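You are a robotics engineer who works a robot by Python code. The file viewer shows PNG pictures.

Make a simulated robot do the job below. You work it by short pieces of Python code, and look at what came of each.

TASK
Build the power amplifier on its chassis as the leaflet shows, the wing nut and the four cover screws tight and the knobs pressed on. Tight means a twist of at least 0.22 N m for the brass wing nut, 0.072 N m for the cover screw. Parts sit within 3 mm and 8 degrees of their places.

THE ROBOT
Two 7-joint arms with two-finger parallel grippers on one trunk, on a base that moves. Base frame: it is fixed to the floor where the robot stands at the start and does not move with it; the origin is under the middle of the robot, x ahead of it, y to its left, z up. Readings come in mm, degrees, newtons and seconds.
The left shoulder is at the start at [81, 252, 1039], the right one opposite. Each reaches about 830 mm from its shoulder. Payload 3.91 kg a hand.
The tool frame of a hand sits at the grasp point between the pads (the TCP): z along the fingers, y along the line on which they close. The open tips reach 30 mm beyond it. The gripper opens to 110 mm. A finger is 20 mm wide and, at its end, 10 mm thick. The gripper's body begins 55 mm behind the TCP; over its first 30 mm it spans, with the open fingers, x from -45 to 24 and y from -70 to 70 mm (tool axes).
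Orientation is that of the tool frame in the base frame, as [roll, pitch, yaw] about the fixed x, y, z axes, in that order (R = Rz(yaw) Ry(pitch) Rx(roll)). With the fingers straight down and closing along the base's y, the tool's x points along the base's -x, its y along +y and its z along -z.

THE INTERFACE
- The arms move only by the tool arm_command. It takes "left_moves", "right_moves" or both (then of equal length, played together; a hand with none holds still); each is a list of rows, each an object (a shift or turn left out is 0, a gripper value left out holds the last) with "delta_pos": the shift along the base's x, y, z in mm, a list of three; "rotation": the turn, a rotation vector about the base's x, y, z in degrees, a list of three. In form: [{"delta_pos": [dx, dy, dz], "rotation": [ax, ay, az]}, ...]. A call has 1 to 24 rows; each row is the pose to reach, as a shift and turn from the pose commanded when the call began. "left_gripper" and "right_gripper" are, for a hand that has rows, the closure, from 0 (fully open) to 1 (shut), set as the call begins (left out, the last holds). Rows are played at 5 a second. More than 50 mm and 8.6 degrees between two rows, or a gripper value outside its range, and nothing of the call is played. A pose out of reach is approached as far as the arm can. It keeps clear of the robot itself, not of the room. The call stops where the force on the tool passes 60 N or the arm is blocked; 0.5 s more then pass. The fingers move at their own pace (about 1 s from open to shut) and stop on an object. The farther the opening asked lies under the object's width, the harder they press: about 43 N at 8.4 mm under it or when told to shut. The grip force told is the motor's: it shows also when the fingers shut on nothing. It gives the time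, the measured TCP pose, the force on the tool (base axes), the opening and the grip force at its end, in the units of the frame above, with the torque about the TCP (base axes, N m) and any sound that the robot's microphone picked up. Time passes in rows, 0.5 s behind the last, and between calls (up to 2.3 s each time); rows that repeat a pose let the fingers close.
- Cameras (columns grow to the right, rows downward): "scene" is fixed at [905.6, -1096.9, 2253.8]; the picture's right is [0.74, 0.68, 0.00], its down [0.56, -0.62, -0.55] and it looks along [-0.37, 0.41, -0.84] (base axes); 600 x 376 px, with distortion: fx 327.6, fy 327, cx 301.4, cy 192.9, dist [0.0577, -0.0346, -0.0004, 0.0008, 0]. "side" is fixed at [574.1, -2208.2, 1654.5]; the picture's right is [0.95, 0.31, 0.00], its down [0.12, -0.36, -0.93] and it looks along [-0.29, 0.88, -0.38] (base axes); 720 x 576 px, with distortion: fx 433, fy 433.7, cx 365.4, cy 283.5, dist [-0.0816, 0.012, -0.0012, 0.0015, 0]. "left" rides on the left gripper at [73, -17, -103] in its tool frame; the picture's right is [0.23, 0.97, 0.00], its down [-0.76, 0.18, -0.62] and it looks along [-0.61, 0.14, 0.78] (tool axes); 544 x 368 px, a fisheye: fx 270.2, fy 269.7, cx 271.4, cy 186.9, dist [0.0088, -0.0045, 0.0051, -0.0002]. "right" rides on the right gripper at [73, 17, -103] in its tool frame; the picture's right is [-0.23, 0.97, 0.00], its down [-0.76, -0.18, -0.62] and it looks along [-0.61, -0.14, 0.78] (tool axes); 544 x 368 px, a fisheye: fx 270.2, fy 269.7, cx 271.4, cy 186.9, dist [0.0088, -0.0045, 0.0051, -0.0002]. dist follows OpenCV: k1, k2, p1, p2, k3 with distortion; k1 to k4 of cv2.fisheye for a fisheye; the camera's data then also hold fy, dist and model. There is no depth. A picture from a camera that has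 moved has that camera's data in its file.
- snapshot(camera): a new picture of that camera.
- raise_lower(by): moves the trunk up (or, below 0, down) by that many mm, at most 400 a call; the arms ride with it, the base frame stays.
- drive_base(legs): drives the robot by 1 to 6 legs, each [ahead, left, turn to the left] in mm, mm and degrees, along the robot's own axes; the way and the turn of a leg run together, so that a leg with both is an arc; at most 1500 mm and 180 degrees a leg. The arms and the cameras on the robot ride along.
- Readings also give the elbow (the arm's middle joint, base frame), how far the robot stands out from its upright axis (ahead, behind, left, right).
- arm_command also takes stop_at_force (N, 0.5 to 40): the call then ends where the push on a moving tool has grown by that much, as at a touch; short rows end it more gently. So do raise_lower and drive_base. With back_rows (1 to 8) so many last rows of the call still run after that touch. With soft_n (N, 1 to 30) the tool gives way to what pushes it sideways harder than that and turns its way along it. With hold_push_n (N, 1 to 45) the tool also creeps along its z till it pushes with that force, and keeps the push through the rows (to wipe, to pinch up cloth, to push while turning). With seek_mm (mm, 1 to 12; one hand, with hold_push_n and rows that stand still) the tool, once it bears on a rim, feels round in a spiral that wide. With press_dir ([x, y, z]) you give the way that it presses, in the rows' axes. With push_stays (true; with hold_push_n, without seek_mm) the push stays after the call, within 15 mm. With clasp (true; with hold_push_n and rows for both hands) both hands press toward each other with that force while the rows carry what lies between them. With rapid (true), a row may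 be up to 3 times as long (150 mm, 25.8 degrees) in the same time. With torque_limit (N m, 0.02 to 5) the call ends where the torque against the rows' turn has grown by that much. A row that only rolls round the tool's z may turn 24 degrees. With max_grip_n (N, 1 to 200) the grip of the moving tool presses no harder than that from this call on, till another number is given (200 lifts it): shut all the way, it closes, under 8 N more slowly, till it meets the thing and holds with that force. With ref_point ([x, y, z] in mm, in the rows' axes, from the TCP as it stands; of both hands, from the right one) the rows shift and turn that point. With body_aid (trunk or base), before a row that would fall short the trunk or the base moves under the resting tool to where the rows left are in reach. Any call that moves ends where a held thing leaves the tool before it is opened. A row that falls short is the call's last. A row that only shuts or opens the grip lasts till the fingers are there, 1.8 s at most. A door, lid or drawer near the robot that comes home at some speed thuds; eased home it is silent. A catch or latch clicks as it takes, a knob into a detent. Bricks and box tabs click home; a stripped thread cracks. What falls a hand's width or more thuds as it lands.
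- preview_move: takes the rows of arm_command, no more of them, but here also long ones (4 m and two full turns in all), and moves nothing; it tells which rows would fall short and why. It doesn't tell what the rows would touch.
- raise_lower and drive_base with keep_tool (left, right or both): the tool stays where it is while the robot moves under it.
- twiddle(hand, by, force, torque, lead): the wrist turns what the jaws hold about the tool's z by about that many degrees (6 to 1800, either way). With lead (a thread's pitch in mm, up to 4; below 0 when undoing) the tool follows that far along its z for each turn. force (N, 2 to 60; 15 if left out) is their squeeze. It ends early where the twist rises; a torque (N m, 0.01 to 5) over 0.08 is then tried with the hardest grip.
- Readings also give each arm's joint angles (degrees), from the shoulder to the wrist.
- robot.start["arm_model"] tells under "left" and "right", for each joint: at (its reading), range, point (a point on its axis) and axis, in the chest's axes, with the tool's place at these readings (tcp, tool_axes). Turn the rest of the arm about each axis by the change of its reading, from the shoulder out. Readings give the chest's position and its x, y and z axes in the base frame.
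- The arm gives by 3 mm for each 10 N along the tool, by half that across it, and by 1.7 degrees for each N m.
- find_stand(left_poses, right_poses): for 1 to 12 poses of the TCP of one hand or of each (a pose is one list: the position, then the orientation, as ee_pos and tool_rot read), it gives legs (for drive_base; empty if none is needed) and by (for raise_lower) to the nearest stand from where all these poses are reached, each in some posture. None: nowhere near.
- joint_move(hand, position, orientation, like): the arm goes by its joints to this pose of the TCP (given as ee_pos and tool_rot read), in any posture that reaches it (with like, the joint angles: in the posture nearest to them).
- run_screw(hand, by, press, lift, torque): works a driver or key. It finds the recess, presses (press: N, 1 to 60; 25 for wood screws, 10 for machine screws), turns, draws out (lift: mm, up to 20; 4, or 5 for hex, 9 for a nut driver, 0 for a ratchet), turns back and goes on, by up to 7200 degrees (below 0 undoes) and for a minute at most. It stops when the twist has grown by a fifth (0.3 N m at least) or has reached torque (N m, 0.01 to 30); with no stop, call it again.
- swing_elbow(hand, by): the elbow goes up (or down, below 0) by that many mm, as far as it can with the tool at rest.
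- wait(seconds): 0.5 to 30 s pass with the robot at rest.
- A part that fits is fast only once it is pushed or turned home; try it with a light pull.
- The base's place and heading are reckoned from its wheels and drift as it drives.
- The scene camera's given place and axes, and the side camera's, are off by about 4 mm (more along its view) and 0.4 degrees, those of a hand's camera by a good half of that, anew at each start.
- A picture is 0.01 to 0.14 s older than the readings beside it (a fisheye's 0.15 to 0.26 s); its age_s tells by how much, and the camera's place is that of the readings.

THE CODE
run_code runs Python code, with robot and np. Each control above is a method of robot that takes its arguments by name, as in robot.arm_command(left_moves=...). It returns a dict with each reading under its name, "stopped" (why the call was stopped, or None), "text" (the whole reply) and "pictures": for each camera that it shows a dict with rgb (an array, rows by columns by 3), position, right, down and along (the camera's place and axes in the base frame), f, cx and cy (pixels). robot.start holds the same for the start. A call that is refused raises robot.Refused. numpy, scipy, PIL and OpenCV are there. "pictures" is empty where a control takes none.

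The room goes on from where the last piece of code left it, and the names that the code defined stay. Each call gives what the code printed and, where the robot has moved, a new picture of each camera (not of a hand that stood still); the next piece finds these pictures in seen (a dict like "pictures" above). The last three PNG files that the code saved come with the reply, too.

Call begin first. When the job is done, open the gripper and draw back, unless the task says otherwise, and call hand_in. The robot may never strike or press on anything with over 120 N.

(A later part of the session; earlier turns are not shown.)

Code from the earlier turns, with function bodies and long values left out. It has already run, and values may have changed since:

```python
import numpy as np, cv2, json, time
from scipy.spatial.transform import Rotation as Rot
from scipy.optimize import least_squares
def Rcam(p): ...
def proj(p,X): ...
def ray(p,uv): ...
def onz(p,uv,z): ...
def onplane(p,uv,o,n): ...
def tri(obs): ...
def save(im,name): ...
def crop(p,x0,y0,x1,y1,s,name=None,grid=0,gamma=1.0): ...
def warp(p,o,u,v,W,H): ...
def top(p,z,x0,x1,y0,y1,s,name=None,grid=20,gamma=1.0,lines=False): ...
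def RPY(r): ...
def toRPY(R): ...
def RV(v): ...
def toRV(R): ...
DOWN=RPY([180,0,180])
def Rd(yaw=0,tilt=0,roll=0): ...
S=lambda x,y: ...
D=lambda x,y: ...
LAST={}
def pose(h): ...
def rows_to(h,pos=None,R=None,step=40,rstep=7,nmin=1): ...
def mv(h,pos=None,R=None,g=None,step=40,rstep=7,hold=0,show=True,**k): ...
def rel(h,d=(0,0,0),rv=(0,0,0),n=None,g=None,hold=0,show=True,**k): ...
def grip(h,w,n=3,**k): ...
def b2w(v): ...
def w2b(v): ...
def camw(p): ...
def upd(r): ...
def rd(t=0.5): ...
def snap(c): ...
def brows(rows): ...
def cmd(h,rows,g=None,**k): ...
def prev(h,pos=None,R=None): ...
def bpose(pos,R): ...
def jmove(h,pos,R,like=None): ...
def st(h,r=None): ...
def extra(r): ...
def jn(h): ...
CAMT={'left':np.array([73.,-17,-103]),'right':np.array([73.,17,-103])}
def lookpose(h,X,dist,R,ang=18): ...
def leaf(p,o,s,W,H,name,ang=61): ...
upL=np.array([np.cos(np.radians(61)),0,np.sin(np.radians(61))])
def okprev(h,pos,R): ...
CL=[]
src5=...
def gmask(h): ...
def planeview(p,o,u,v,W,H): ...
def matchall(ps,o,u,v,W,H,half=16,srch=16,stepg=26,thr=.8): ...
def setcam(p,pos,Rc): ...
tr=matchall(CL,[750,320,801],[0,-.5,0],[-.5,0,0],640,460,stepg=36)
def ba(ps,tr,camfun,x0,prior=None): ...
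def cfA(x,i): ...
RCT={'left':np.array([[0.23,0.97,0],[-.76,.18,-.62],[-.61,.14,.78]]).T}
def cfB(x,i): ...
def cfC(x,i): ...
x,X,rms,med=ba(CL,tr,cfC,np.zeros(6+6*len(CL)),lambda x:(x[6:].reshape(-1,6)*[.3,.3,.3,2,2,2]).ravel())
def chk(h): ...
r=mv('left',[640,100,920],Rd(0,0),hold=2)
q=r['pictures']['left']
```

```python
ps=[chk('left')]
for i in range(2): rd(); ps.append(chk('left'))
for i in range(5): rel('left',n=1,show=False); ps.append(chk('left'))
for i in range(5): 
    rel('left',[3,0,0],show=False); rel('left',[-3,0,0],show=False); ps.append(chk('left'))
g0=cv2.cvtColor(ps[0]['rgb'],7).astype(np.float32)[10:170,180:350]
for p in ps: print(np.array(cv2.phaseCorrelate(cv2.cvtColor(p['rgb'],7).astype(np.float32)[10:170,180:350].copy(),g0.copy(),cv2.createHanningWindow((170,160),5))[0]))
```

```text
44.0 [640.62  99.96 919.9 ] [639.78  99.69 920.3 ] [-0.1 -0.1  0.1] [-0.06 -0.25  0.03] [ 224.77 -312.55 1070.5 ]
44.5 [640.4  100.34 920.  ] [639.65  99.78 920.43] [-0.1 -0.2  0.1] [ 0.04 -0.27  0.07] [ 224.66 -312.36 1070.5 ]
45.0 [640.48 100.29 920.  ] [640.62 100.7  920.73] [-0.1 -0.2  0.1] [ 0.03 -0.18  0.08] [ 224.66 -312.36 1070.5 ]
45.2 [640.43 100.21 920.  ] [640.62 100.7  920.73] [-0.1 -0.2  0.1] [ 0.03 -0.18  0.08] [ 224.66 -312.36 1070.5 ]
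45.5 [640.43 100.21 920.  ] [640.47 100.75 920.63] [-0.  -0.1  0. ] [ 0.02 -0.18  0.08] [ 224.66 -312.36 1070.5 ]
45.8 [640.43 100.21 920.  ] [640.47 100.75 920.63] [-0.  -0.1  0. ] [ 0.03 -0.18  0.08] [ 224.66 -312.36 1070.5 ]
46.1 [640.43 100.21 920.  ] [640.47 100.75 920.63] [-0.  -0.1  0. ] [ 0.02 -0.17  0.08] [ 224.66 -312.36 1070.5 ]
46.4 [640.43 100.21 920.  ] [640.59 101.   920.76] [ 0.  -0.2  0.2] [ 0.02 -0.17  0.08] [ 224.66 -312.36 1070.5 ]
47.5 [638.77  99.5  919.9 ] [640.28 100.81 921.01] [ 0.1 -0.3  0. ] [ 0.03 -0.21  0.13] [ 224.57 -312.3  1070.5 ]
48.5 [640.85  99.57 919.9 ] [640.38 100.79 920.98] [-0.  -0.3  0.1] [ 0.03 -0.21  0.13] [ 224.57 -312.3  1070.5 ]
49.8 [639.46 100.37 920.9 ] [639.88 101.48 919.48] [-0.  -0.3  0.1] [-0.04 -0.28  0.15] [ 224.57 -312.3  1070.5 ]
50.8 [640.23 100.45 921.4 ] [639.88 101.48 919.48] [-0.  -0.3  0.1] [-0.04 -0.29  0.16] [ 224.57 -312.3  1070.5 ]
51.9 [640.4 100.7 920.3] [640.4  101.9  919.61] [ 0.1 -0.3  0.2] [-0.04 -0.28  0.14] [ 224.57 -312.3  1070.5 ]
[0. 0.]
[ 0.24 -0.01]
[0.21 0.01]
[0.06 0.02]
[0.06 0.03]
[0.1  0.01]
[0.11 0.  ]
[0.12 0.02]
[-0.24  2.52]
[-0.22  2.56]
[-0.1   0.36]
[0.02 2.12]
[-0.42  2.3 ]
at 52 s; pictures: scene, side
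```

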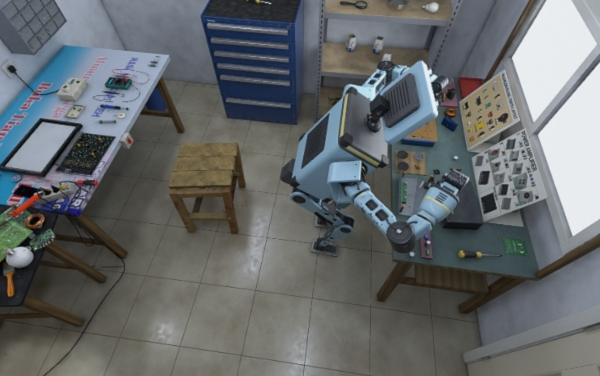

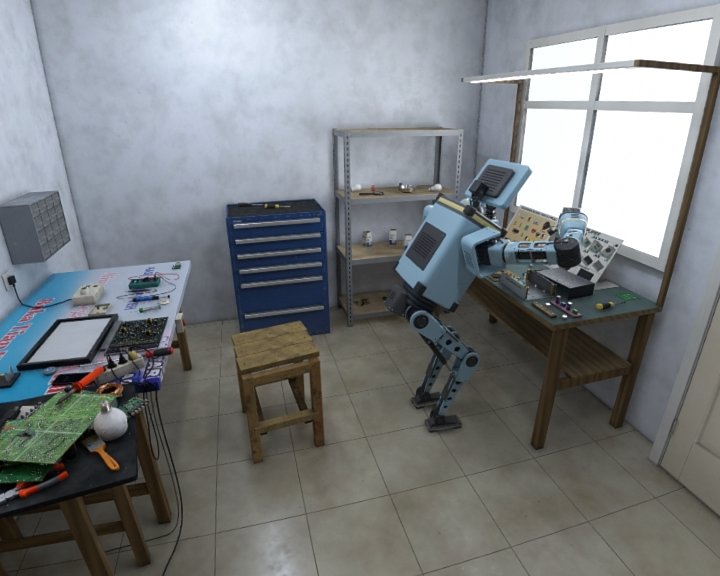

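```python
src6=r'''
EST={}   # hand -> dict(p,R,P,PR) estimate of the commanded pose
def meas(h): return np.array(LAST[h+'_ee_pos'],float),RPY(LAST[h+'_tool_rot'])
def reset_est(h):
    p,R=meas(h); EST[h]=dict(p=p,R=R,P=.5,PR=.01,last=p.copy(),lastc=None)
def fuse(h,p,R,var=.4,varR=.008):
    e=EST[h]; k=e['P']/(e['P']+var); e['p']=e['p']+k*(p-e['p']); e['P']*=1-k
    k=e['PR']/(e['PR']+varR); e['R']=RV(k*toRV(R@e['R'].T))@e['R']; e['PR']*=1-k
def pose(h): return EST[h]['p'].copy(),EST[h]['R'].copy()
SPECIAL=('soft_n','hold_push_n','seek_mm','body_aid','back_rows')
FUSE=True
def cmd(h,rows,g=None,**k):
    a={h+'_moves':brows(rows)}
    if g is not None: a[h+'_gripper']=float(g)
    rp=np.asarray(k.get('ref_point',[0,0,0]),float)
    for q in('press_dir','ref_point'):
        if q in k: k[q]=w2b(k[q])
    LAST.pop(h+'_mean force',None)
    r=upd(robot.arm_command(**a,**k)); e=EST[h]
    d=np.array(rows[-1].get('delta_pos',[0,0,0])); Q=RV(rows[-1].get('rotation',[0,0,0]))
    e['p']=e['p']+d+rp-Q@rp; e['R']=Q@e['R']
    p,R=meas(h); F=np.linalg.norm(LAST[h+'_contact_force'])
    if r['stopped'] or any(q in k for q in SPECIAL): reset_est(h); e=EST[h]; e['P']=1.0; e['PR']=.03
    elif F<3 and (np.linalg.norm(p-e['p'])>4 or np.linalg.norm(toRV(R@e['R'].T))>1.5):
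        print('  !! off target',p-e['p'],toRV(R@e['R'].T)); extra(r); reset_est(h)
    else:
        e['P']+=(.0015*np.linalg.norm(d))**2+(.004*np.linalg.norm(toRV(Q)))**2; e['PR']+=(.0002*np.linalg.norm(d))**2+(.001*np.linalg.norm(toRV(Q)))**2
        if FUSE and F<2.5 and np.linalg.norm(p-e['last'])>.35: fuse(h,p,R,.5,.02)
        e['last']=p
    return r
def jmove(h,pos,R,like=None):
    b=bpose(pos,R); k={} if like is None else dict(like=[float(x) for x in like])
    r=upd(robot.joint_move(hand=h,position=b[:3],orientation=b[3:],**k)); reset_est(h); st(h,r); return r
CAL={}  # hand -> (pos in tool, R in tool) calibrated
def snap(c,t=0.8,use=True):
    if t: rd(t)
    p=camw(robot.snapshot(camera=c)['pictures'][c])
    if c in('left','right'):
        p['hand']=c; p['m_tcp'],p['m_Rt']=meas(c); p['c_Rt']=Rcam(p)@RCT[c].T; p['c_tcp']=p['position']-p['c_Rt']@CAMT[c]
        e=EST[c]; F=np.linalg.norm(LAST.get(c+'_mean force',[0,0,0]))
        if FUSE and F<2.5 and (e['lastc'] is None or np.linalg.norm(p['c_tcp']-e['lastc'])>.35): fuse(c,p['c_tcp'],p['c_Rt'],.45,.008)
        e['lastc']=p['c_tcp']
        p['tcp'],p['Rt']=pose(c); p['w']=LAST[c+'_width']; p['q']=np.array(LAST[c+'_joint angles'])
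        if F>=2.5 and not use: p['tcp']=(p['m_tcp']+p['c_tcp'])/2; p['Rt']=p['c_Rt']
        if c in CAL: p=setcam(p,p['tcp']+p['Rt']@CAL[c][0],p['Rt']@CAL[c][1])
    return p
'''
open('/workdir/h6.py','w').write(src6); exec(src6)
# nominal camera axes in tool frame: mirror images of one another
print(RCT['left'].T)
M=np.diag([1,-1,1.]); RCT['right']=M@RCT['left']@np.diag([-1,1,1.]); print(RCT['right'].T)
rd(); reset_est('left'); reset_est('right')
FUSE=False
CL=[]
for (yaw,tilt,roll,dist,X) in [(0,0,0,260,(635,150,800)),(0,-15,0,230,(635,170,800)),(40,0,0,230,(635,150,800)),(80,0,0,230,(635,150,800)),(80,15,0,240,(635,130,800)),(30,20,15,250,(635,130,800)),(0,0,0,190,(635,130,800)),(-30,10,-10,240,(635,130,800)),(-70,0,0,230,(635,130,800)),(-90,-10,0,220,(635,130,800)),(-20,-10,0,200,(635,110,800)),(0,30,0,260,(635,130,800)),(0,0,20,230,(635,100,800)),(0,0,-20,230,(635,100,800)),(0,0,0,320,(635,100,800))]:
    R=Rd(yaw,tilt,roll); T=lookpose('left',X,dist,R,17)
    ok,t=okprev('left',T,R)
    if not ok or T[2]<870: print('skip',yaw,tilt,T,t[:150]); continue
    r=mv('left',T,R,hold=2,show=False); 
    if r['stopped']: break
    p=snap('left',1.2); CL.append(p)
    print(p['m_tcp']-p['tcp'],p['c_tcp']-p['tcp'],toRV(p['m_Rt']@p['Rt'].T),toRV(p['c_Rt']@p['Rt'].T))
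```

```text
[[ 0.23  0.97 -0.  ]
 [-0.76  0.18 -0.62]
 [-0.61  0.14  0.78]]
[[-0.23  0.97  0.  ]
 [-0.76 -0.18 -0.62]
 [-0.61 -0.14  0.78]]
[-0.79 -0.33 -0.14] [-0.79 -0.82  0.05] [-0.1  0.4  0.1] [-0.1   0.3   0.07]
[-0.19 -0.11  1.32] [ 0.24 -0.26  1.27] [-0.29  0.1  -0.12] [-0.33  0.22  0.02]
[-1.42 -0.69  0.25] [-0.48  1.53  0.03] [-0.29 -0.12 -0.2 ] [-0.26 -0.07 -0.26]
[-1.47 -1.2  -0.35] [-0.42 -1.07  0.39] [ 0.08 -0.12 -0.2 ] [-0.04 -0.1  -0.01]
[ 0.19 -1.92 -0.73] [-0.11  0.18 -1.44] [-0.25 -0.25 -0.08] [-0.3  -0.31 -0.06]
[ 1.17 -0.71 -0.42] [ 0.33 -0.14  1.36] [ 0.01  0.35 -0.33] [-0.09  0.43 -0.3 ]
[-0.86  0.47 -0.3 ] [-0.28 -0.17  0.48] [0. 0. 0.] [-0.06  0.09 -0.24]
[-0.46 -0.58 -0.38] [-0.45 -0.93  1.24] [-0.12  0.19 -0.23] [-0.13  0.27 -0.24]
[-0.63 -0.19 -0.15] [-0.14  0.87  1.97] [-0.16  0.15 -0.2 ] [-0.11  0.14 -0.23]
[ 0.9  -0.4  -1.45] [ 0.57 -0.73 -0.21] [ 0.    0.2  -0.17] [ 0.02  0.12 -0.16]
[-0.46 -0.41 -0.6 ] [-0.67 -0.24  0.19] [-0.15  0.16 -0.07] [-0.12  0.21 -0.11]
[-1.31  1.16 -0.52] [-1.29  1.41  0.53] [-0.17  0.3  -0.2 ] [-0.18  0.3  -0.16]
[-0.04  1.4  -0.61] [ 0.68  0.9  -0.87] [-0.1  0.1 -0.2] [-0.21  0.16 -0.25]
[ 0.78  0.04 -0.18] [-0.14  0.52  0.84] [-0.1  0.1 -0.2] [-0.13  0.1  -0.34]
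[0.94 1.16 1.18] [ 0.58  1.27 -0.29] [ 0.   0.1 -0.1] [-0.04  0.05 -0.09]
at 95 s; pictures: scene, left, side
```

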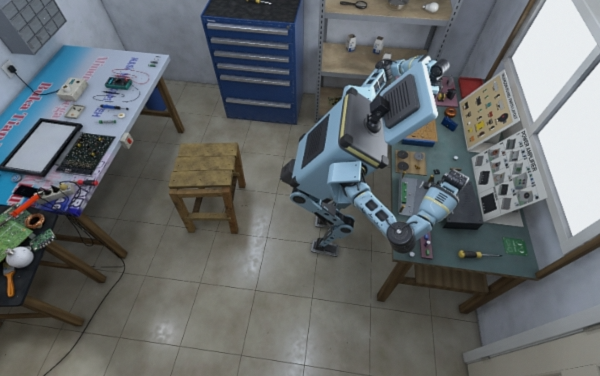

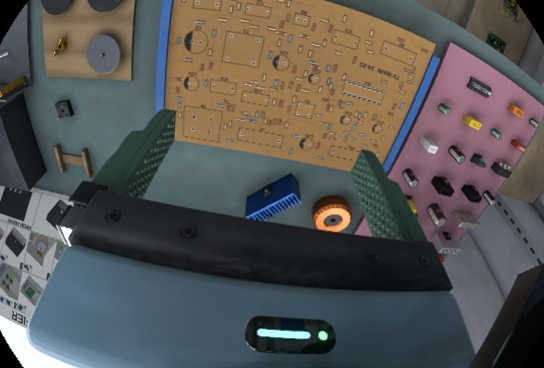

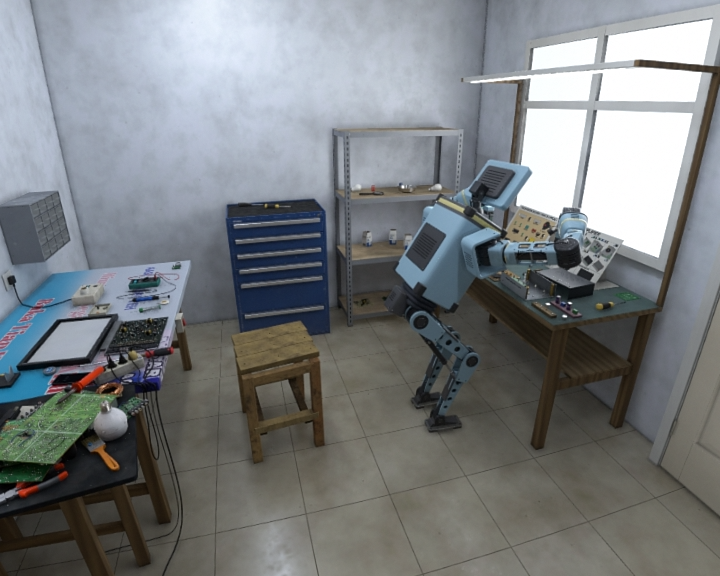

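```python
tr=matchall(CL,[750,320,801],[0,-.5,0],[-.5,0,0],640,460,stepg=36,thr=.85)
def Rmean(Rs,w=None): return Rot.from_matrix(Rs).mean(weights=w).as_matrix()
def mk(wp,wr,h='left',ps=None):
    ps=ps or CL
    B=[(np.average([p['tcp'],p['m_tcp'],p['c_tcp']],0,wp),Rmean([p['Rt'],p['m_Rt'],p['c_Rt']],wr)) for p in ps]
    def cf(x,i):
        t,R=B[i]
        if len(x)>6: e=x[6+6*i:12+6*i]; t=t+e[:3]; R=RV(e[3:])@R
        return setcam(ps[i],t+R@(CAMT[h]+x[:3]),R@RCT[h]@RV(x[3:6]))
    return cf,B
for wp,wr in [((1,0,0),(1,0,0)),((0,1,0),(0,1,0)),((0,0,1),(0,0,1)),((0,1,1),(0,1,1)),((1,1,1),(0,1,1)),((2,1,1),(0,1,1)),((2,1,1),(1,1,1))]:
    cf,B=mk(wp,wr); x,X,rms,med=ba(CL,tr,cf,np.zeros(6)); print(wp,wr,x,round(rms,3),round(med,3),X[:,2].mean().round(2),X[:,2].std().round(2))
cf,B=mk((1,1,1),(0,1,1))
x,X,rms,med=ba(CL,tr,cf,np.zeros(6+6*len(CL)),lambda x:np.r_[(x[6:].reshape(-1,6)*[.25,.25,.25,1.6,1.6,1.6]).ravel(),x[:6]*[.05,.05,.05,.4,.4,.4]]); print('free',x[:6],rms,med,X[:,2].mean(),X[:,2].std())
print('plane',np.linalg.lstsq(np.c_[X[:,:2]-X[:,:2].mean(0),np.ones(len(X))],X[:,2],rcond=None)[0]*[1000,1000,1])
E=[]
for i,p in enumerate(CL):
    e=x[6+6*i:12+6*i]; t=B[i][0]+e[:3]; R=RV(e[3:])@B[i][1]
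    E.append(np.r_[p['tcp']-t,p['m_tcp']-t,p['c_tcp']-t,toRV(p['Rt']@R.T),toRV(p['m_Rt']@R.T),toRV(p['c_Rt']@R.T)])
E=np.array(E); print(E.mean(0)); print(E.std(0)); print(E[:,:9])
```

```text
(1, 0, 0) (1, 0, 0) [ 3.84 -0.21 -6.72 -0.45 -0.04  0.99] 0.407 0.237 800.75 1.04
(0, 1, 0) (0, 1, 0) [ 1.63  0.76 -4.49 -0.09  0.25 -0.22] 0.588 0.379 799.88 1.01
(0, 0, 1) (0, 0, 1) [ 2.34  0.63 -3.99 -0.25 -0.03  0.54] 0.605 0.401 800.31 0.91
(0, 1, 1) (0, 1, 1) [ 1.88  0.51 -4.1  -0.15  0.15  0.16] 0.492 0.284 799.97 0.88
(1, 1, 1) (0, 1, 1) [ 2.38  0.43 -4.73 -0.24  0.08  0.41] 0.374 0.181 800.09 0.68
(2, 1, 1) (0, 1, 1) [ 2.63  0.28 -5.01 -0.29  0.07  0.54] 0.341 0.172 800.2 0.64
(2, 1, 1) (1, 1, 1) [ 2.66  0.16 -5.42 -0.27  0.06  0.6 ] 0.309 0.159 800.35 0.67
free [ 2.74  0.54 -4.2  -0.3   0.19  0.09] 0.1518896000031452 0.04791280848456836 799.8613331134901 0.6008038063489859
plane [  1.36  -0.44 799.86]
[ 0.13 -0.   -0.06 -0.11 -0.15 -0.26 -0.02  0.15  0.32  0.12 -0.12  0.15  0.01 -0.01  0.   -0.02  0.01 -0.01]
[0.42 0.47 0.3  0.57 0.6  0.61 0.46 0.62 0.66 0.11 0.14 0.1  0.05 0.05 0.07 0.03 0.06 0.06]
[[ 0.52  0.58 -0.32 -0.28  0.25 -0.45 -0.27 -0.23 -0.26]
 [ 0.26  0.15 -0.5   0.07  0.04  0.83  0.49 -0.11  0.78]
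 [ 0.51 -0.15 -0.16 -0.91 -0.84  0.09  0.03  1.38 -0.13]
 [ 0.6   0.58  0.01 -0.87 -0.62 -0.34  0.18 -0.49  0.39]
 [ 0.58  0.45  0.5   0.78 -1.46 -0.23  0.47  0.63 -0.94]
 [-0.3   0.66  0.04  0.87 -0.05 -0.38  0.03  0.52  1.4 ]
 [ 0.59  0.39 -0.   -0.27  0.85 -0.3   0.31  0.22  0.47]
 [ 0.16 -0.1  -0.09 -0.3  -0.68 -0.48 -0.29 -1.03  1.14]
 [ 0.17 -0.03 -0.64 -0.46 -0.22 -0.79  0.03  0.84  1.34]
 [-0.2  -0.07 -0.    0.7  -0.47 -1.45  0.37 -0.8  -0.21]
 [-0.23  0.03  0.12 -0.69 -0.38 -0.48 -0.9  -0.22  0.31]
 [ 0.6  -0.71  0.1  -0.71  0.45 -0.42 -0.69  0.69  0.63]
 [-0.02 -0.76  0.42 -0.06  0.64 -0.2   0.66  0.13 -0.46]
 [-0.61 -0.24 -0.39  0.17 -0.2  -0.57 -0.75  0.28  0.45]
 [-0.6  -0.77  0.09  0.33  0.39  1.27 -0.03  0.5  -0.2 ]]
at 95 s; pictures: none, as the robot has not moved
```

```python
CAL['left']=(CAMT['left']+x[:3],RCT['left']@RV(x[3:6])); XL0=x[:6].copy()
TVX=X.copy()
mv('right',[760,-450,1020],Rd(0,25))
CR=[]
for (yaw,tilt,rz,dist,Xc) in [(0,41,0,280,(990,-330,900)),(0,41,35,280,(990,-330,900)),(0,45,70,280,(990,-330,900)),(20,50,90,280,(990,-330,900)),(25,55,30,260,(990,-330,900)),(25,41,0,250,(990,-330,900)),(0,60,0,260,(1000,-330,925)),(0,20,0,270,(990,-330,890)),(0,41,0,230,(990,-350,900)),(-15,45,0,270,(990,-400,900)),(0,41,-35,280,(990,-350,900)),(10,50,-70,280,(990,-350,900)),(10,55,-90,290,(990,-350,900)),(10,45,0,360,(990,-330,900))]:
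    R=Rd(yaw,tilt)@RV([0,0,rz]); T=lookpose('right',Xc,dist,R,17)
    ok,t=okprev('right',T,R)
    cam=T+R@CAMT['right']
    if not ok or T[2]<930 or cam[2]<930: print('skip',yaw,tilt,rz,T,cam,t[:150]); continue
    r=mv('right',T,R,hold=2,show=False); 
    if r['stopped']: print(r['stopped']); break
    p=snap('right',1.2); CR.append(p)
    print(p['m_tcp']-p['tcp'],p['c_tcp']-p['tcp'],toRV(p['m_Rt']@p['Rt'].T),toRV(p['c_Rt']@p['Rt'].T))
ims=[leaf(p,[990,-290,895],.7,440,320,'t.png') for p in CR]
while len(ims)%4: ims.append(ims[0]*0)
save(np.vstack([np.hstack(ims[i:i+4]) for i in range(0,len(ims),4)]),'t.png')
```

```text
right pos [ 760.09 -448.96 1019.8 ] dR [  0.4 -24.5  -0.6] F [-0.34  0.58 -0.4 ] T [ 0.   -0.01 -0.04] w 109.9 gf 0.0 stop None
[ 0.57 -0.25 -0.93] [0.49 0.4  1.59] [ 0.08  0.4  -0.33] [ 0.07  0.33 -0.19]
[ 0.77 -0.17 -0.19] [1.93 1.39 0.94] [ 0.35  0.5  -0.1 ] [ 0.33  0.35 -0.11]
[-0.24  1.79  0.73] [ 1.74 -0.85  0.07] [0.79 0.12 0.29] [0.66 0.1  0.18]
[0.26 1.07 0.41] [2.91 0.66 0.52] [ 0.63  0.02 -0.  ] [ 0.53 -0.1   0.04]
[0.35 0.83 1.27] [ 1.76 -0.25  0.42] [0.31 0.3  0.18] [0.38 0.23 0.09]
[-0.59  0.42  1.06] [0.85 0.67 0.28] [ 0.18  0.52 -0.27] [ 0.16  0.6  -0.2 ]
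[ 0.75  1.51 -1.11] [ 2.5  -0.04 -0.22] [ 0.41  0.4  -0.11] [ 0.47  0.45 -0.1 ]
skip 0 20 0 [ 931.34 -347.   1033.81] [ 827.51 -330.   1105.63] right hand would fall short: row 4 (row 4: the arm is stretched; short by 15.0 mm and 9.0 degrees; no clear posture reaches the last pose from here; i
[0.92 1.38 0.86] [1.93 0.69 1.43] [ 0.53  0.6  -0.34] [ 0.46  0.63 -0.29]
[0.8  0.74 0.16] [2.25 0.96 0.41] [ 0.26  0.14 -0.09] [ 0.1   0.07 -0.18]
[ 0.45  1.33 -0.78] [1.04 1.21 0.51] [ 0.24  0.36 -0.49] [ 0.27  0.35 -0.49]
skip 10 50 -70 [ 876.35 -384.4  1015.82] [ 783.63 -464.5  1050.67] right hand would fall short: row 4 (row 4: joint 3, 7 at its end (1 is at the shoulder); short by 1.0 mm and 3.0 degrees; another posture of the arm r
[0.97 0.92 0.78] [2.42 0.84 0.44] [ 0.13  0.43 -0.7 ] [ 0.15  0.38 -0.65]
[-0.2   0.81  0.7 ] [ 2.08  0.01 -0.29] [0.21 0.44 0.08] [0.19 0.37 0.08]
at 132 s; pictures: scene, right, side, t.png
```

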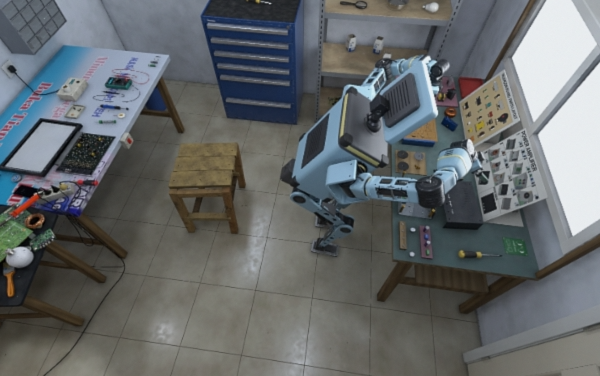

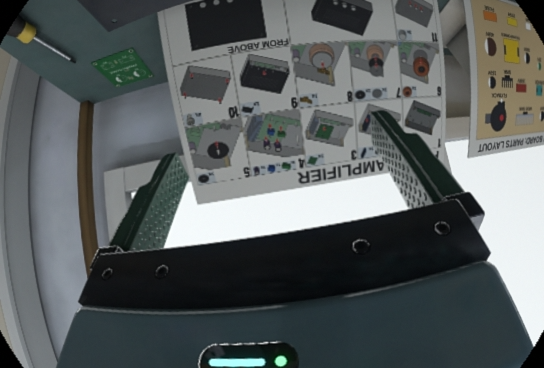

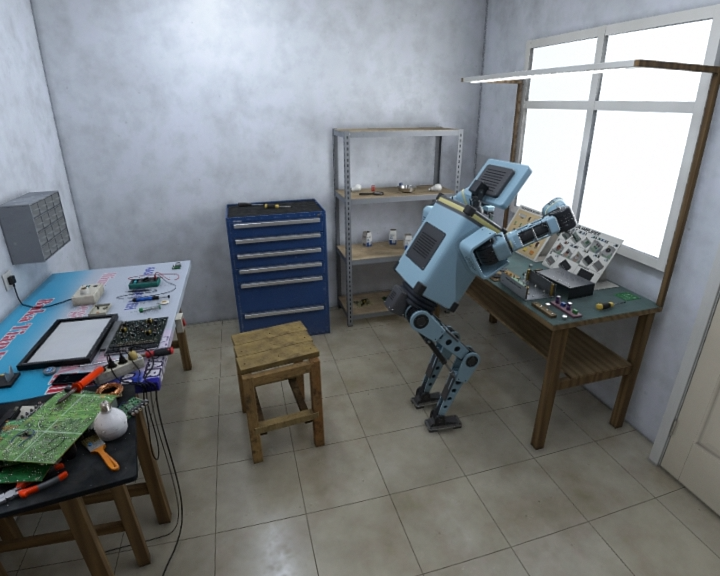

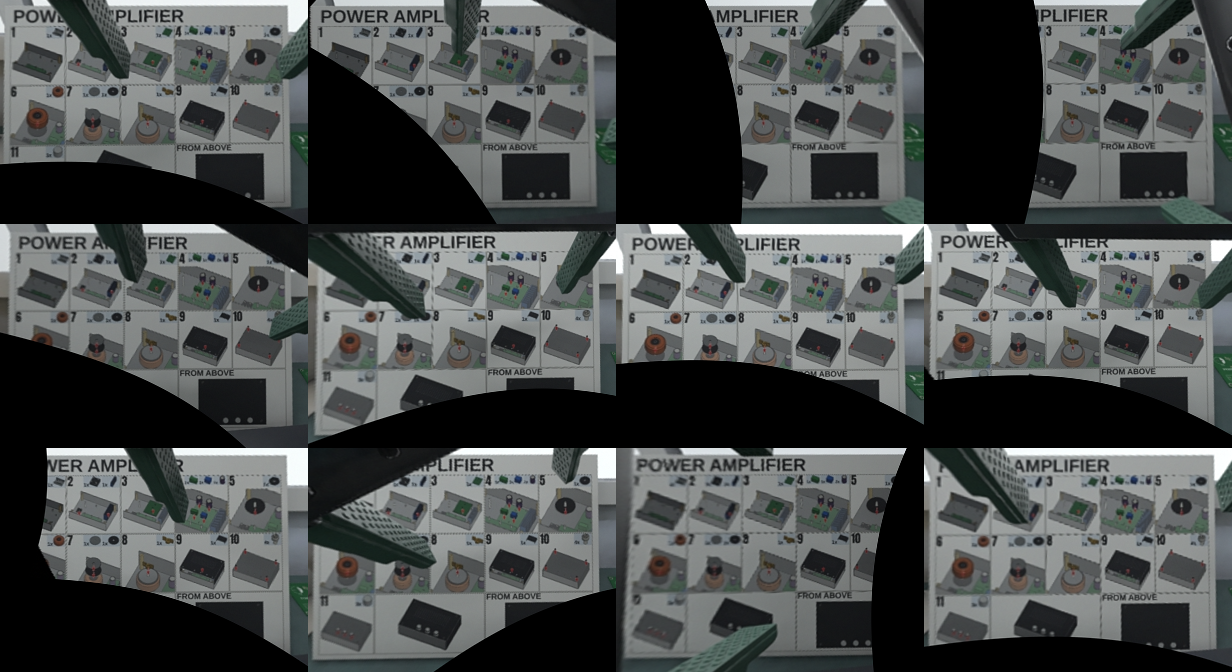

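```python
for nm,ps in (('L',CL),('R',CR)):
    A=np.array([p['c_Rt'].T@(p['c_tcp']-p['m_tcp']) for p in ps]); B_=np.array([toRV(p['m_Rt'].T@p['c_Rt']) for p in ps]); print(nm,A.mean(0),A.std(0),B_.mean(0),B_.std(0))
    A=np.array([(p['c_tcp']-p['m_tcp']) for p in ps]); print(A.mean(0),A.std(0))
for dx in (0,6,12):
    tr=matchall(CR,np.array([990+dx,-290,895])+[0,200,0]+upL*150,[0,-.6,0],-upL*.6,660,500,stepg=34,thr=.85); print(dx,len(tr),sum(map(len,tr)),np.mean([np.std([o[2] for o in t],0) for t in tr],0))
```

```text
L [-0.32  0.05 -0.53] [0.8  0.67 0.96] [0.02 0.04 0.01] [0.05 0.06 0.1 ]
[0.09 0.31 0.57] [0.58 0.85 0.95]
R [-1.06 -0.13  0.76] [0.74 1.14 1.14] [-0.   -0.05 -0.03] [0.07 0.07 0.06]
[ 1.42 -0.39  0.26] [0.7  1.04 1.02]
0 142 1039 [0.71 2.67 1.27]
6 139 1054 [0.5  1.91 0.9 ]
12 140 1081 [0.37 1.13 0.67]
at 132 s; pictures: none, as the robot has not moved
```

```python
tr=matchall(CR,np.array([990+14,-290,895])+[0,200,0]+upL*150,[0,-.6,0],-upL*.6,660,500,stepg=28,thr=.88)
off=np.mean([(p['m_tcp']+p['c_tcp'])/2-p['tcp'] for p in CR],0); print(off)
for p in CR: p['tcp']=p['tcp']+off
for wp,wr in [((1,0,0),(0,1,1)),((0,1,1),(0,1,1)),((2,1,1),(0,1,1))]:
    cf,B=mk(wp,wr,'right',CR); x,X,rms,med=ba(CR,tr,cf,np.zeros(6)); print(wp,wr,x,round(rms,3),round(med,3))
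x,X,rms,med=ba(CR,tr,cf,np.zeros(6+6*len(CR)),lambda x:np.r_[(x[6:].reshape(-1,6)*[.3,.3,.3,2,2,2]).ravel(),x[:6]*[.05,.05,.05,.4,.4,.4]]); print('free',x[:6],rms,med)
E=[]
for i,p in enumerate(CR):
    e=x[6+6*i:12+6*i]; t=B[i][0]+e[:3]; R=RV(e[3:])@B[i][1]
    E.append(np.r_[p['tcp']-t,p['m_tcp']-t,p['c_tcp']-t,toRV(p['Rt']@R.T),toRV(p['m_Rt']@R.T),toRV(p['c_Rt']@R.T)])
E=np.array(E); print(E.mean(0)); print(E.std(0))
CAL['right']=(CAMT['right']+x[:3],RCT['right']@RV(x[3:6])); XR0=x[:6].copy()
# check: project finger tip corners into both pictures
def toolcam(p):
    h=p['hand']; return setcam(p,CAL[h][0],CAL[h][1])
out=[]
for p in (CL[0],CR[0]):
    q=toolcam(p); im=cv2.resize(p['rgb'],None,fx=4,fy=4,interpolation=cv2.INTER_CUBIC)
    for sy in(-1,1):
        for xx in(-10,10):
            for yy in(55,65):
                for zz in (30,0):
                    u=(proj(q,[xx,sy*yy,zz])+.5)*4; cv2.circle(im,(int(u[0]),int(u[1])),2,(255,0,0) if zz==30 else (255,255,0),-1)
    out.append(np.hstack([im[380:880,440:840],im[380:880,1340:1740]]))
save(np.vstack(out),'a.png')
```

```text
[1.11 0.67 0.38]
(1, 0, 0) (0, 1, 1) [ 0.16  0.54  0.77 -0.12 -0.12 -0.21] 0.39 0.165
(0, 1, 1) (0, 1, 1) [-0.34 -0.44  3.63 -0.23  0.14 -0.28] 0.456 0.21
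(2, 1, 1) (0, 1, 1) [-0.1  -0.04  2.18 -0.17  0.03 -0.25] 0.393 0.14
free [ 0.34 -0.6   1.25 -0.14  0.03  0.02] 0.28614021844352927 0.04106550147021437
[-0.   -0.   -0.   -0.71  0.2  -0.13  0.71 -0.2   0.13 -0.33 -0.33  0.15  0.02  0.02 -0.   -0.01 -0.02  0.  ]
[0.34 0.27 0.25 0.34 0.53 0.68 0.54 0.65 0.61 0.17 0.18 0.26 0.05 0.05 0.08 0.04 0.04 0.05]
at 132 s; pictures: a.png
```

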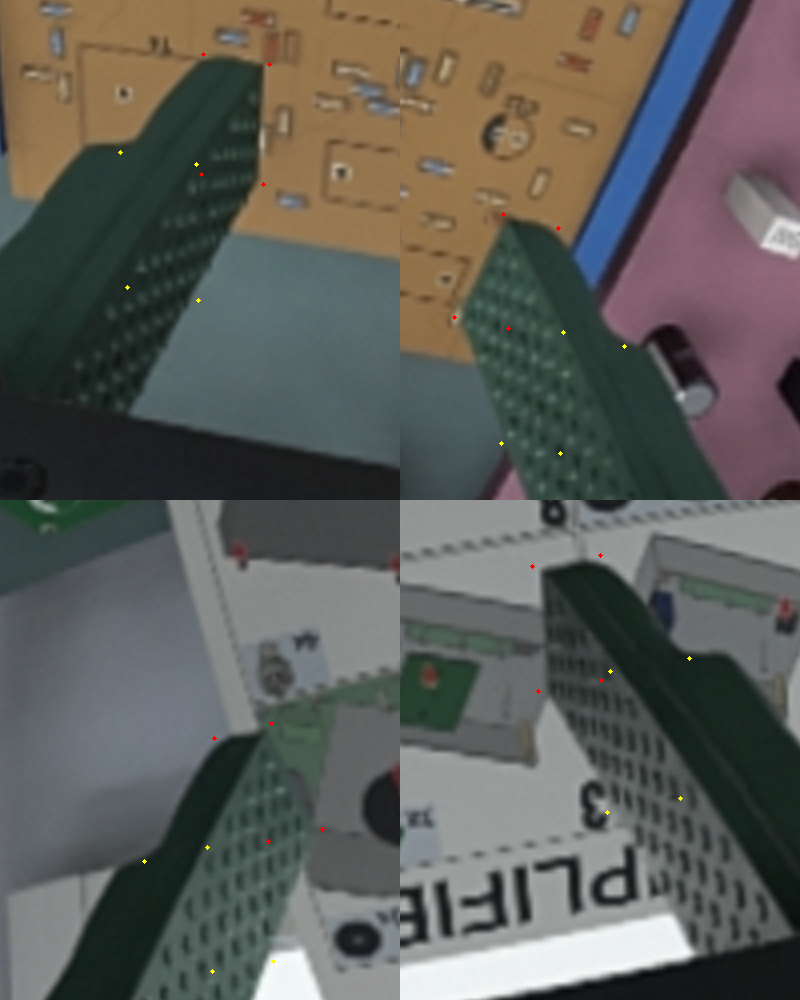

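```python
mL=np.median([p['rgb'] for p in CL],0).astype(np.uint8); mR=np.median([p['rgb'] for p in CR],0).astype(np.uint8)
def tiles(im,pts,half=14,s=10,gamma=.6):
    o=[]
    for (x,y) in pts:
        t=crop(im,x-half,y-half,x+half+1,y+half+1,s,gamma=gamma); c=int((half+.5)*s)
        for k in range(-half,half+1,2):
            X=int((k+half+.5)*s); l=8 if k%10==0 else 4
            cv2.line(t,(X,0),(X,l),(255,255,0),1); cv2.line(t,(0,X),(l,X),(255,255,0),1)
        cv2.circle(t,(c,c),1,(255,0,0),-1); cv2.putText(t,'%d,%d'%(x,y),(12,24),0,.45,(255,255,0),1); o.append(t)
    return np.hstack(o)
fl=[(114,215),(188,231),(372,257),(425,260)]; fr=[(107,273),(162,271),(361,246),(442,228)]
tl=[(175,111),(174,140),(361,150),(350,174)]; trr=[(177,153),(188,177),(371,112),(371,142)]
save(np.vstack([tiles(mL,fl),tiles(mR,fr),tiles(mL,tl),tiles(mR,trr)]),'a.png')
```

```text
at 132 s; pictures: a.png
```

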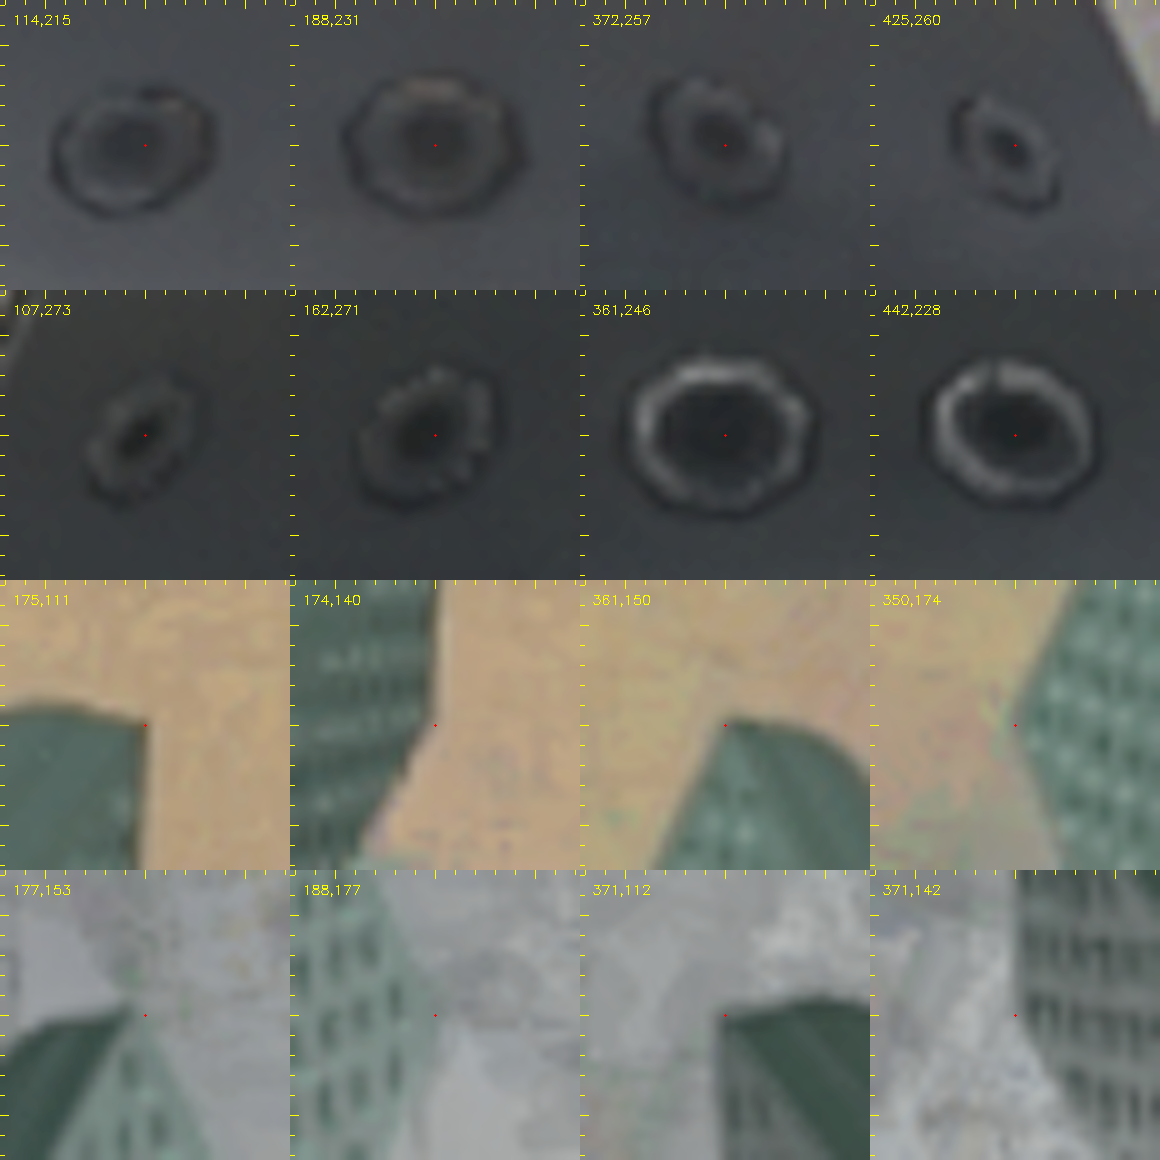

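```python
def ba_cov(ps,tr,h,sp,sr):
    cf,B=mk((2,1,1),(0,1,1),h,ps); npar=6+6*len(ps); sig=.25
    pri=lambda x:np.r_[(x[6:].reshape(-1,6)*([sig/sp]*3+[sig/sr]*3)).ravel(),x[:6]*([sig/4]*3+[sig/.3]*3)]
    x,X,rms,med=ba(ps,tr,cf,np.zeros(npar),pri)
    idx=[[(j,o[1]) for j,t in enumerate(tr) for o in t if o[0]==i] for i in range(len(ps))]
    J=[np.array([a for a,b in l],int) for l in idx]
    def f(v):
        XX=v[npar:].reshape(-1,3); return np.concatenate([proj(cf(v[:npar],i),XX[J[i]]).ravel() for i in range(len(ps))]+[pri(v[:npar])])
    v=np.r_[x,X.ravel()]; f0=f(v); A=np.array([(f(v+1e-4*np.eye(len(v))[k])-f0)/1e-4 for k in range(len(v))]).T/sig
    C=np.linalg.inv(A.T@A)[:6,:6]; print(h,x[:6],np.sqrt(np.diag(C)),med); return x[:6],C
trL=matchall(CL,[750,320,800],[0,-.5,0],[-.5,0,0],640,460,stepg=36,thr=.85)
xl,Cl=ba_cov(CL,trL,'left',.33,.05); xr,Cr=ba_cov(CR,tr,'right',.33,.05)
oL=np.array([(112.65,215.8),(187.95,231.1),(371.35,256.85),(424.1,260.7),(175.4,110.4),(174,140),(360.8,149.3),(350.2,173.3)])
oR=np.array([(106.7,273.35),(161.4,271.35),(360.7,246.1),(441.85,227.75),(175.6,151.7),(188.5,177),(370.3,111.3),(371,142)])
def feats(v):
    a,b,c,d=v.reshape(4,3); m=np.array([1,-1,1]); return np.array([a*m,b*m,b,a,c*m,d*m,c,d])
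W_=np.array([.3]*4+[.4,.9,.4,.9])[:,None]
def f(v):
    F=feats(v[12:]); ql=setcam(CL[0],CAMT['left']+v[:3],RCT['left']@RV(v[3:6])); qr=setcam(CR[0],CAMT['right']+v[6:9],RCT['right']@RV(v[9:12]))
    return np.r_[((proj(ql,F)-oL)/W_).ravel(),((proj(qr,F)-oR)/W_).ravel(),np.linalg.cholesky(np.linalg.inv(Cl)).T@(v[:6]-xl),np.linalg.cholesky(np.linalg.inv(Cr)).T@(v[6:12]-xr)]
s=least_squares(f,np.r_[xl,xr,25,55,-60,25,35,-60,10,55,30,-10,55,30]); print(s.x[:6],s.x[6:12]); print(s.x[12:].reshape(4,3)); print(s.fun); print(np.sqrt(np.diag(np.linalg.inv(s.jac.T@s.jac))))
```

```text
left [ 2.86  0.54 -4.92 -0.29  0.19  0.13] [0.25 0.22 0.74 0.04 0.06 0.07] 0.050610928812936606
right [ 0.27 -0.51  1.59 -0.15  0.03 -0.02] [0.32 0.24 0.77 0.03 0.07 0.09] 0.04251849343071967
[ 2.8   0.35 -4.99 -0.29  0.25  0.08] [ 0.35 -0.65  1.58 -0.16  0.04 -0.01]
[[ 22.87  46.48 -64.22]
 [ 22.78  25.56 -64.15]
 [  9.32  56.41  30.44]
 [ -9.24  55.82  29.11]]
[ 0.07 -0.36 -0.12  1.09 -0.3  -0.39 -0.27 -0.25 -0.69  0.5   0.03 -0.34  1.34 -1.37 -0.49  0.16 -0.13  0.52 -0.4  -0.21 -0.07 -0.49  0.1   0.09  0.79 -0.24
 -0.36  0.18 -0.53  1.01  0.01  0.01 -0.11 -0.56 -0.11  0.32  0.47 -0.78  0.15 -0.65 -0.04 -0.26  0.41  0.13]
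[0.2  0.18 0.53 0.03 0.05 0.05 0.2  0.17 0.53 0.03 0.05 0.05 0.45 0.37 0.62 0.46 0.21 0.62 0.68 0.56 1.44 1.62 1.07 2.6 ]
at 132 s; pictures: none, as the robot has not moved
```

```python
CAL['left']=(CAMT['left']+s.x[:3],RCT['left']@RV(s.x[3:6])); CAL['right']=(CAMT['right']+s.x[6:9],RCT['right']@RV(s.x[9:12]))
import pickle; pickle.dump((CAL,RCT,CAMT),open('/workdir/cal.pk','wb'))
EST['right']['p']+=off; EST['right']['P']=.1; EST['left']['P']=.1; FUSE=True
src7=r'''
def snap(c,t=0.8):
    if t: rd(t)
    p=camw(robot.snapshot(camera=c)['pictures'][c])
    if c in('left','right'):
        p['hand']=c; p['m_tcp'],p['m_Rt']=meas(c); p['c_Rt']=Rcam(p)@RCT[c].T; p['c_tcp']=p['position']-p['c_Rt']@CAMT[c]
        e=EST[c]; F=np.linalg.norm(LAST.get(c+'_mean force',[0,0,0]))
        if F<2.5 and (e['lastc'] is None or np.linalg.norm(p['c_tcp']-e['lastc'])>.35): fuse(c,p['c_tcp'],p['c_Rt'],.5,.02)
        e['lastc']=p['c_tcp']; m=(p['m_tcp']+p['c_tcp'])/2
        p['tcp']=.65*e['p']+.35*m if F<2.5 else m
        p['Rt']=Rot.from_matrix([p['m_Rt'],p['c_Rt']]).mean().as_matrix()
        p['w']=LAST[c+'_width']; p['q']=np.array(LAST[c+'_joint angles'])
        p=setcam(p,p['tcp']+p['Rt']@CAL[c][0],p['Rt']@CAL[c][1])
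    return p
def views(h,lst,zmin=860):
    out=[]
    for (X,dist,yaw,tilt,roll) in lst:
        R=Rd(yaw,tilt,roll); T=lookpose(h,X,dist,R,17); ok,t=okprev(h,T,R)
        low=min((T+R@[0,s*65,30])[2] for s in(-1,1))
        if not ok or low<zmin: print('skip',X,yaw,tilt,T,low,t[:200]); continue
        r=mv(h,T,R,hold=1,show=False)
        if r['stopped']: print(r['stopped']); break
        out.append(snap(h))
    return out
def okprev(h,pos,R):
    rows,d,rv=rows_to(h,pos,R,80,12)
    r=robot.preview_move(**{h+'_moves':brows(rows[:24])}); return 'every row' in r['text'], r['text']
def lookpose(h,X,dist,R,ang=18):
    a=np.radians(ang); d=R@np.array([-np.sin(a),0,np.cos(a)])
    return np.asarray(X,float)-dist*d-R@CAMT[h]
def grid(ims,n,name=None):
    ims=list(ims)
    while len(ims)%n: ims.append(ims[0]*0)
    im=np.vstack([np.hstack(ims[i:i+n]) for i in range(0,len(ims),n)])
    if name: save(im,name)
    return im
'''
open('/workdir/h7.py','w').write(src7); exec(src7)
mv('right',[650,-400,960],Rd(0,0))
CH=views('right',[((610,-390,760),250,0,-12,0),((610,-390,760),260,0,8,0),((600,-390,760),250,90,-8,0),((600,-390,760),250,45,-12,0),((600,-390,760),250,-45,-12,0)])
jn('right'); print(len(CH))
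top(CH[0],755,500,720,-540,-240,4,'a.png',gamma=.8)
top(CH[2],755,500,720,-540,-240,4,'b.png',gamma=.8)
```

```text
right pos [ 649.64 -399.37  959.9 ] dR [ 0.1  0.5 -0.3] F [-0.27 -1.14 -0.1 ] T [-0.01  0.02  0.01] w 109.9 gf 0.1 stop None
skip (600, -390, 760) 90 -8 [ 617.   -371.15  894.76] 865.0567956360708 right hand would fall short: row 8 (row 8: joint 7 at its end (1 is at the shoulder); short by 7.0 mm and 12.0 degrees; another posture of the arm reaches the last pose; with body_aid the robot looks 
right joints [147.1, 31.5, -117.5, 111.0, -62.5, 65.6, -67.8] elbow [ 515.08 -714.43 1174.  ]
4
at 145 s; pictures: scene, right, side, a.png, b.png
```

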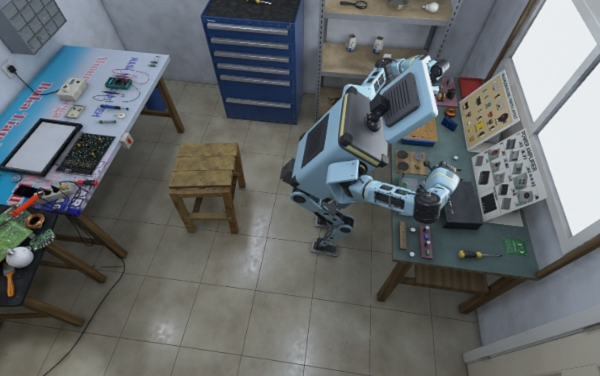

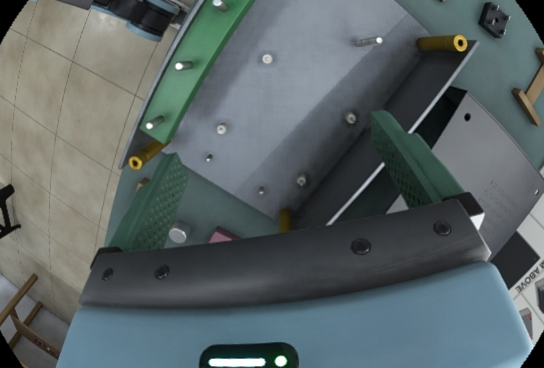

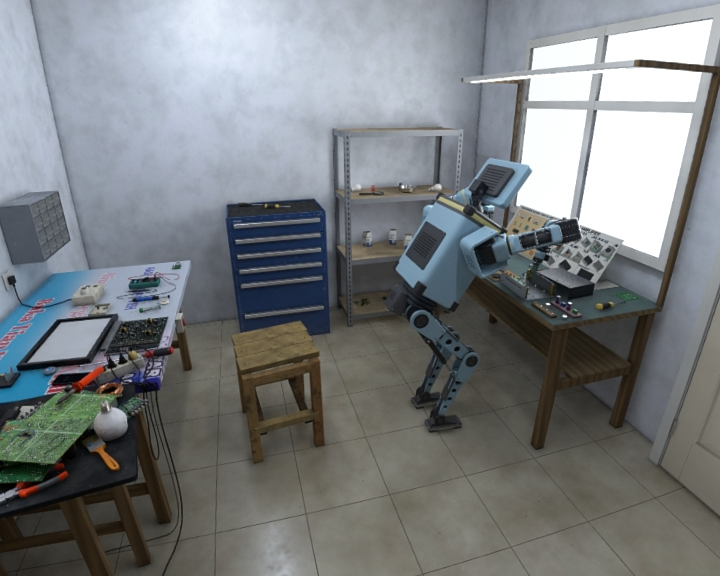

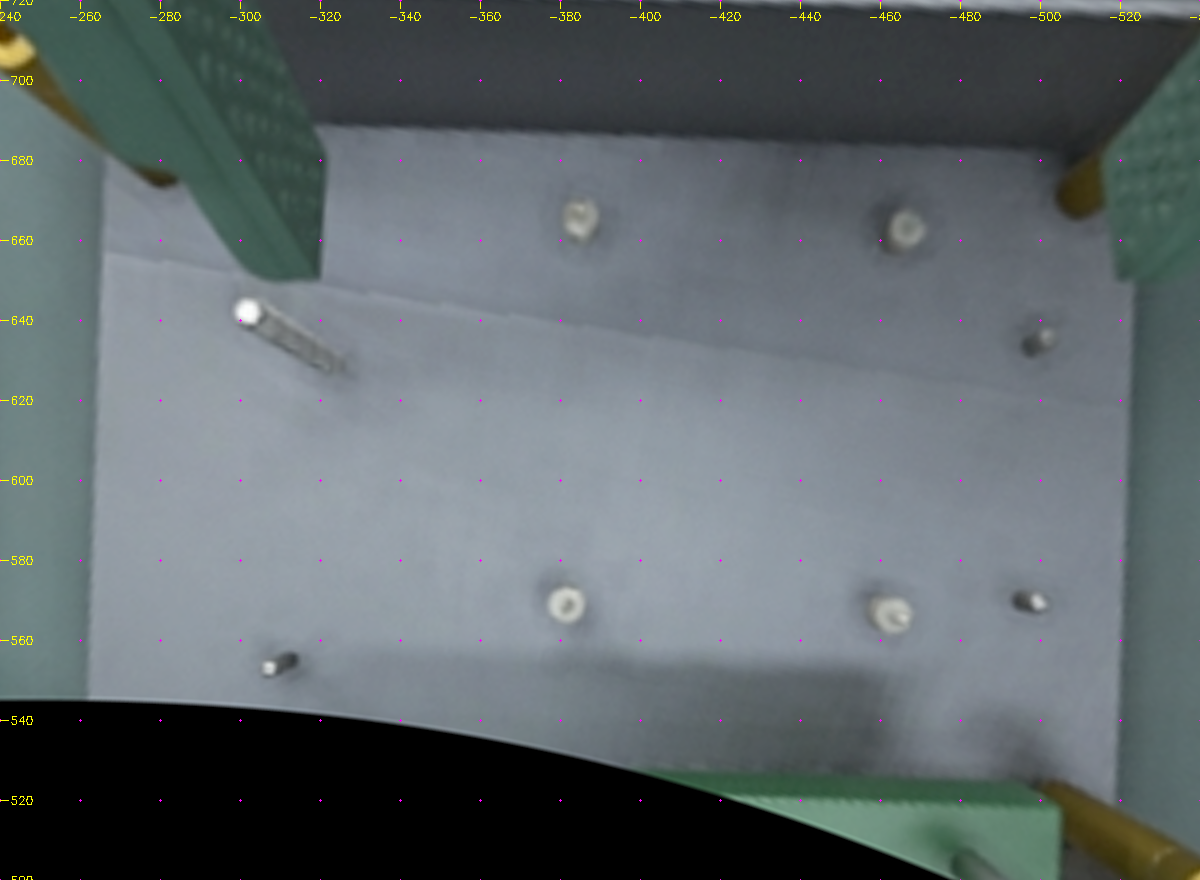

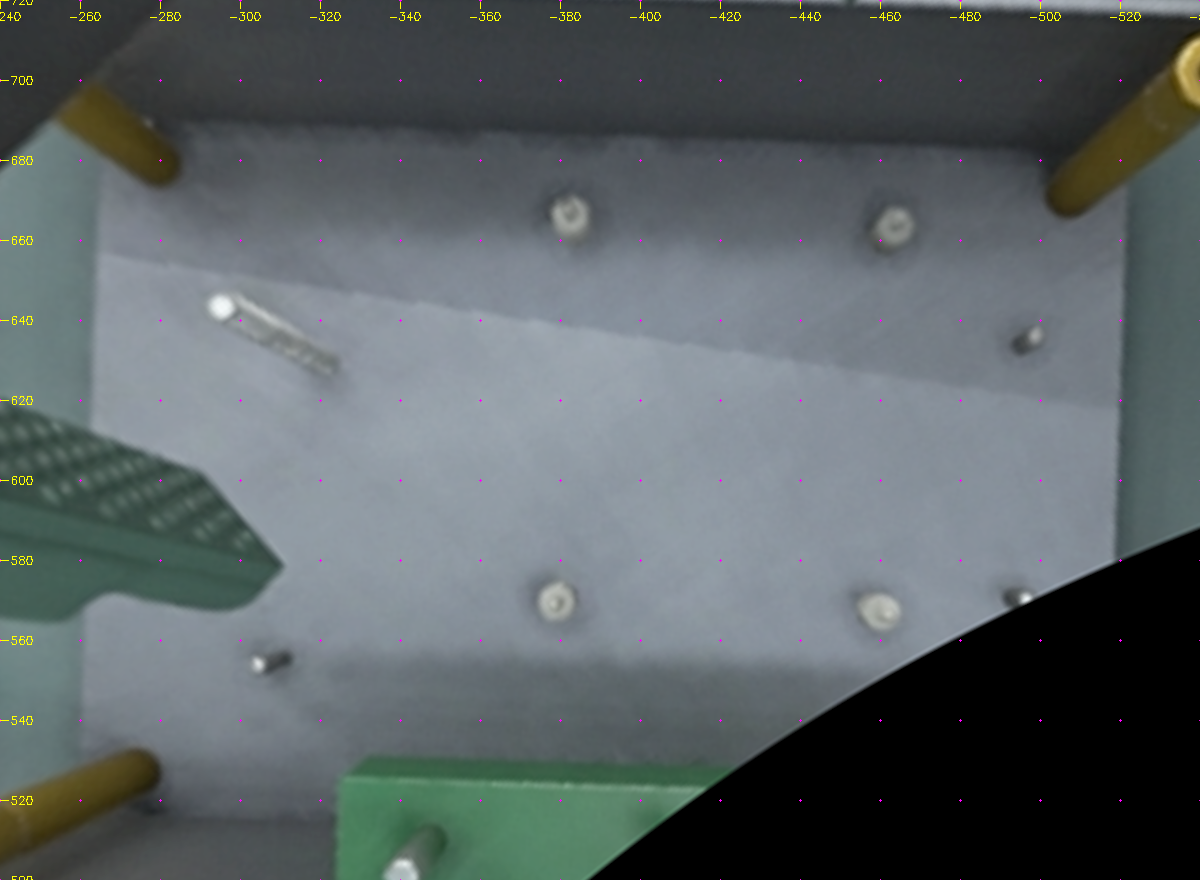

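```python
for p in CH: print(p['position'],p['m_tcp']-p['tcp'],p['c_tcp']-p['tcp'],p['q'])
grid([top(p,760,540,690,-520,-280,2.5,gamma=.8) for p in CH],2,'a.png')
save(cv2.resize(CH[1]['rgb'][:250],None,fx=2.3,fy=2.3,interpolation=cv2.INTER_CUBIC),'b.png')
```

```text
[ 587.75 -390.23 1006.93] [-0.89  0.17 -0.63] [ 1.1   0.18 -0.24] [ 139.6   24.2 -109.7   98.   -64.3   80.4 -113.1]
[ 499.92 -390.47  993.47] [-0.22  0.17  0.04] [ 0.38 -0.13 -0.55] [ 148.9   27.8 -112.7  123.2  -83.2   69.9  -89.3]
[ 584.92 -405.57 1008.1 ] [-0.22  0.71  0.22] [0.22 0.19 0.29] [ 139.2   17.1 -107.9   96.9  -68.9   86.4 -150.6]
[ 584.2  -374.04 1006.8 ] [-0.62 -0.49  0.48] [ 0.66  0.37 -1.12] [ 147.1   31.5 -117.5  111.   -62.5   65.6  -67.8]
at 145 s; pictures: a.png, b.png
```

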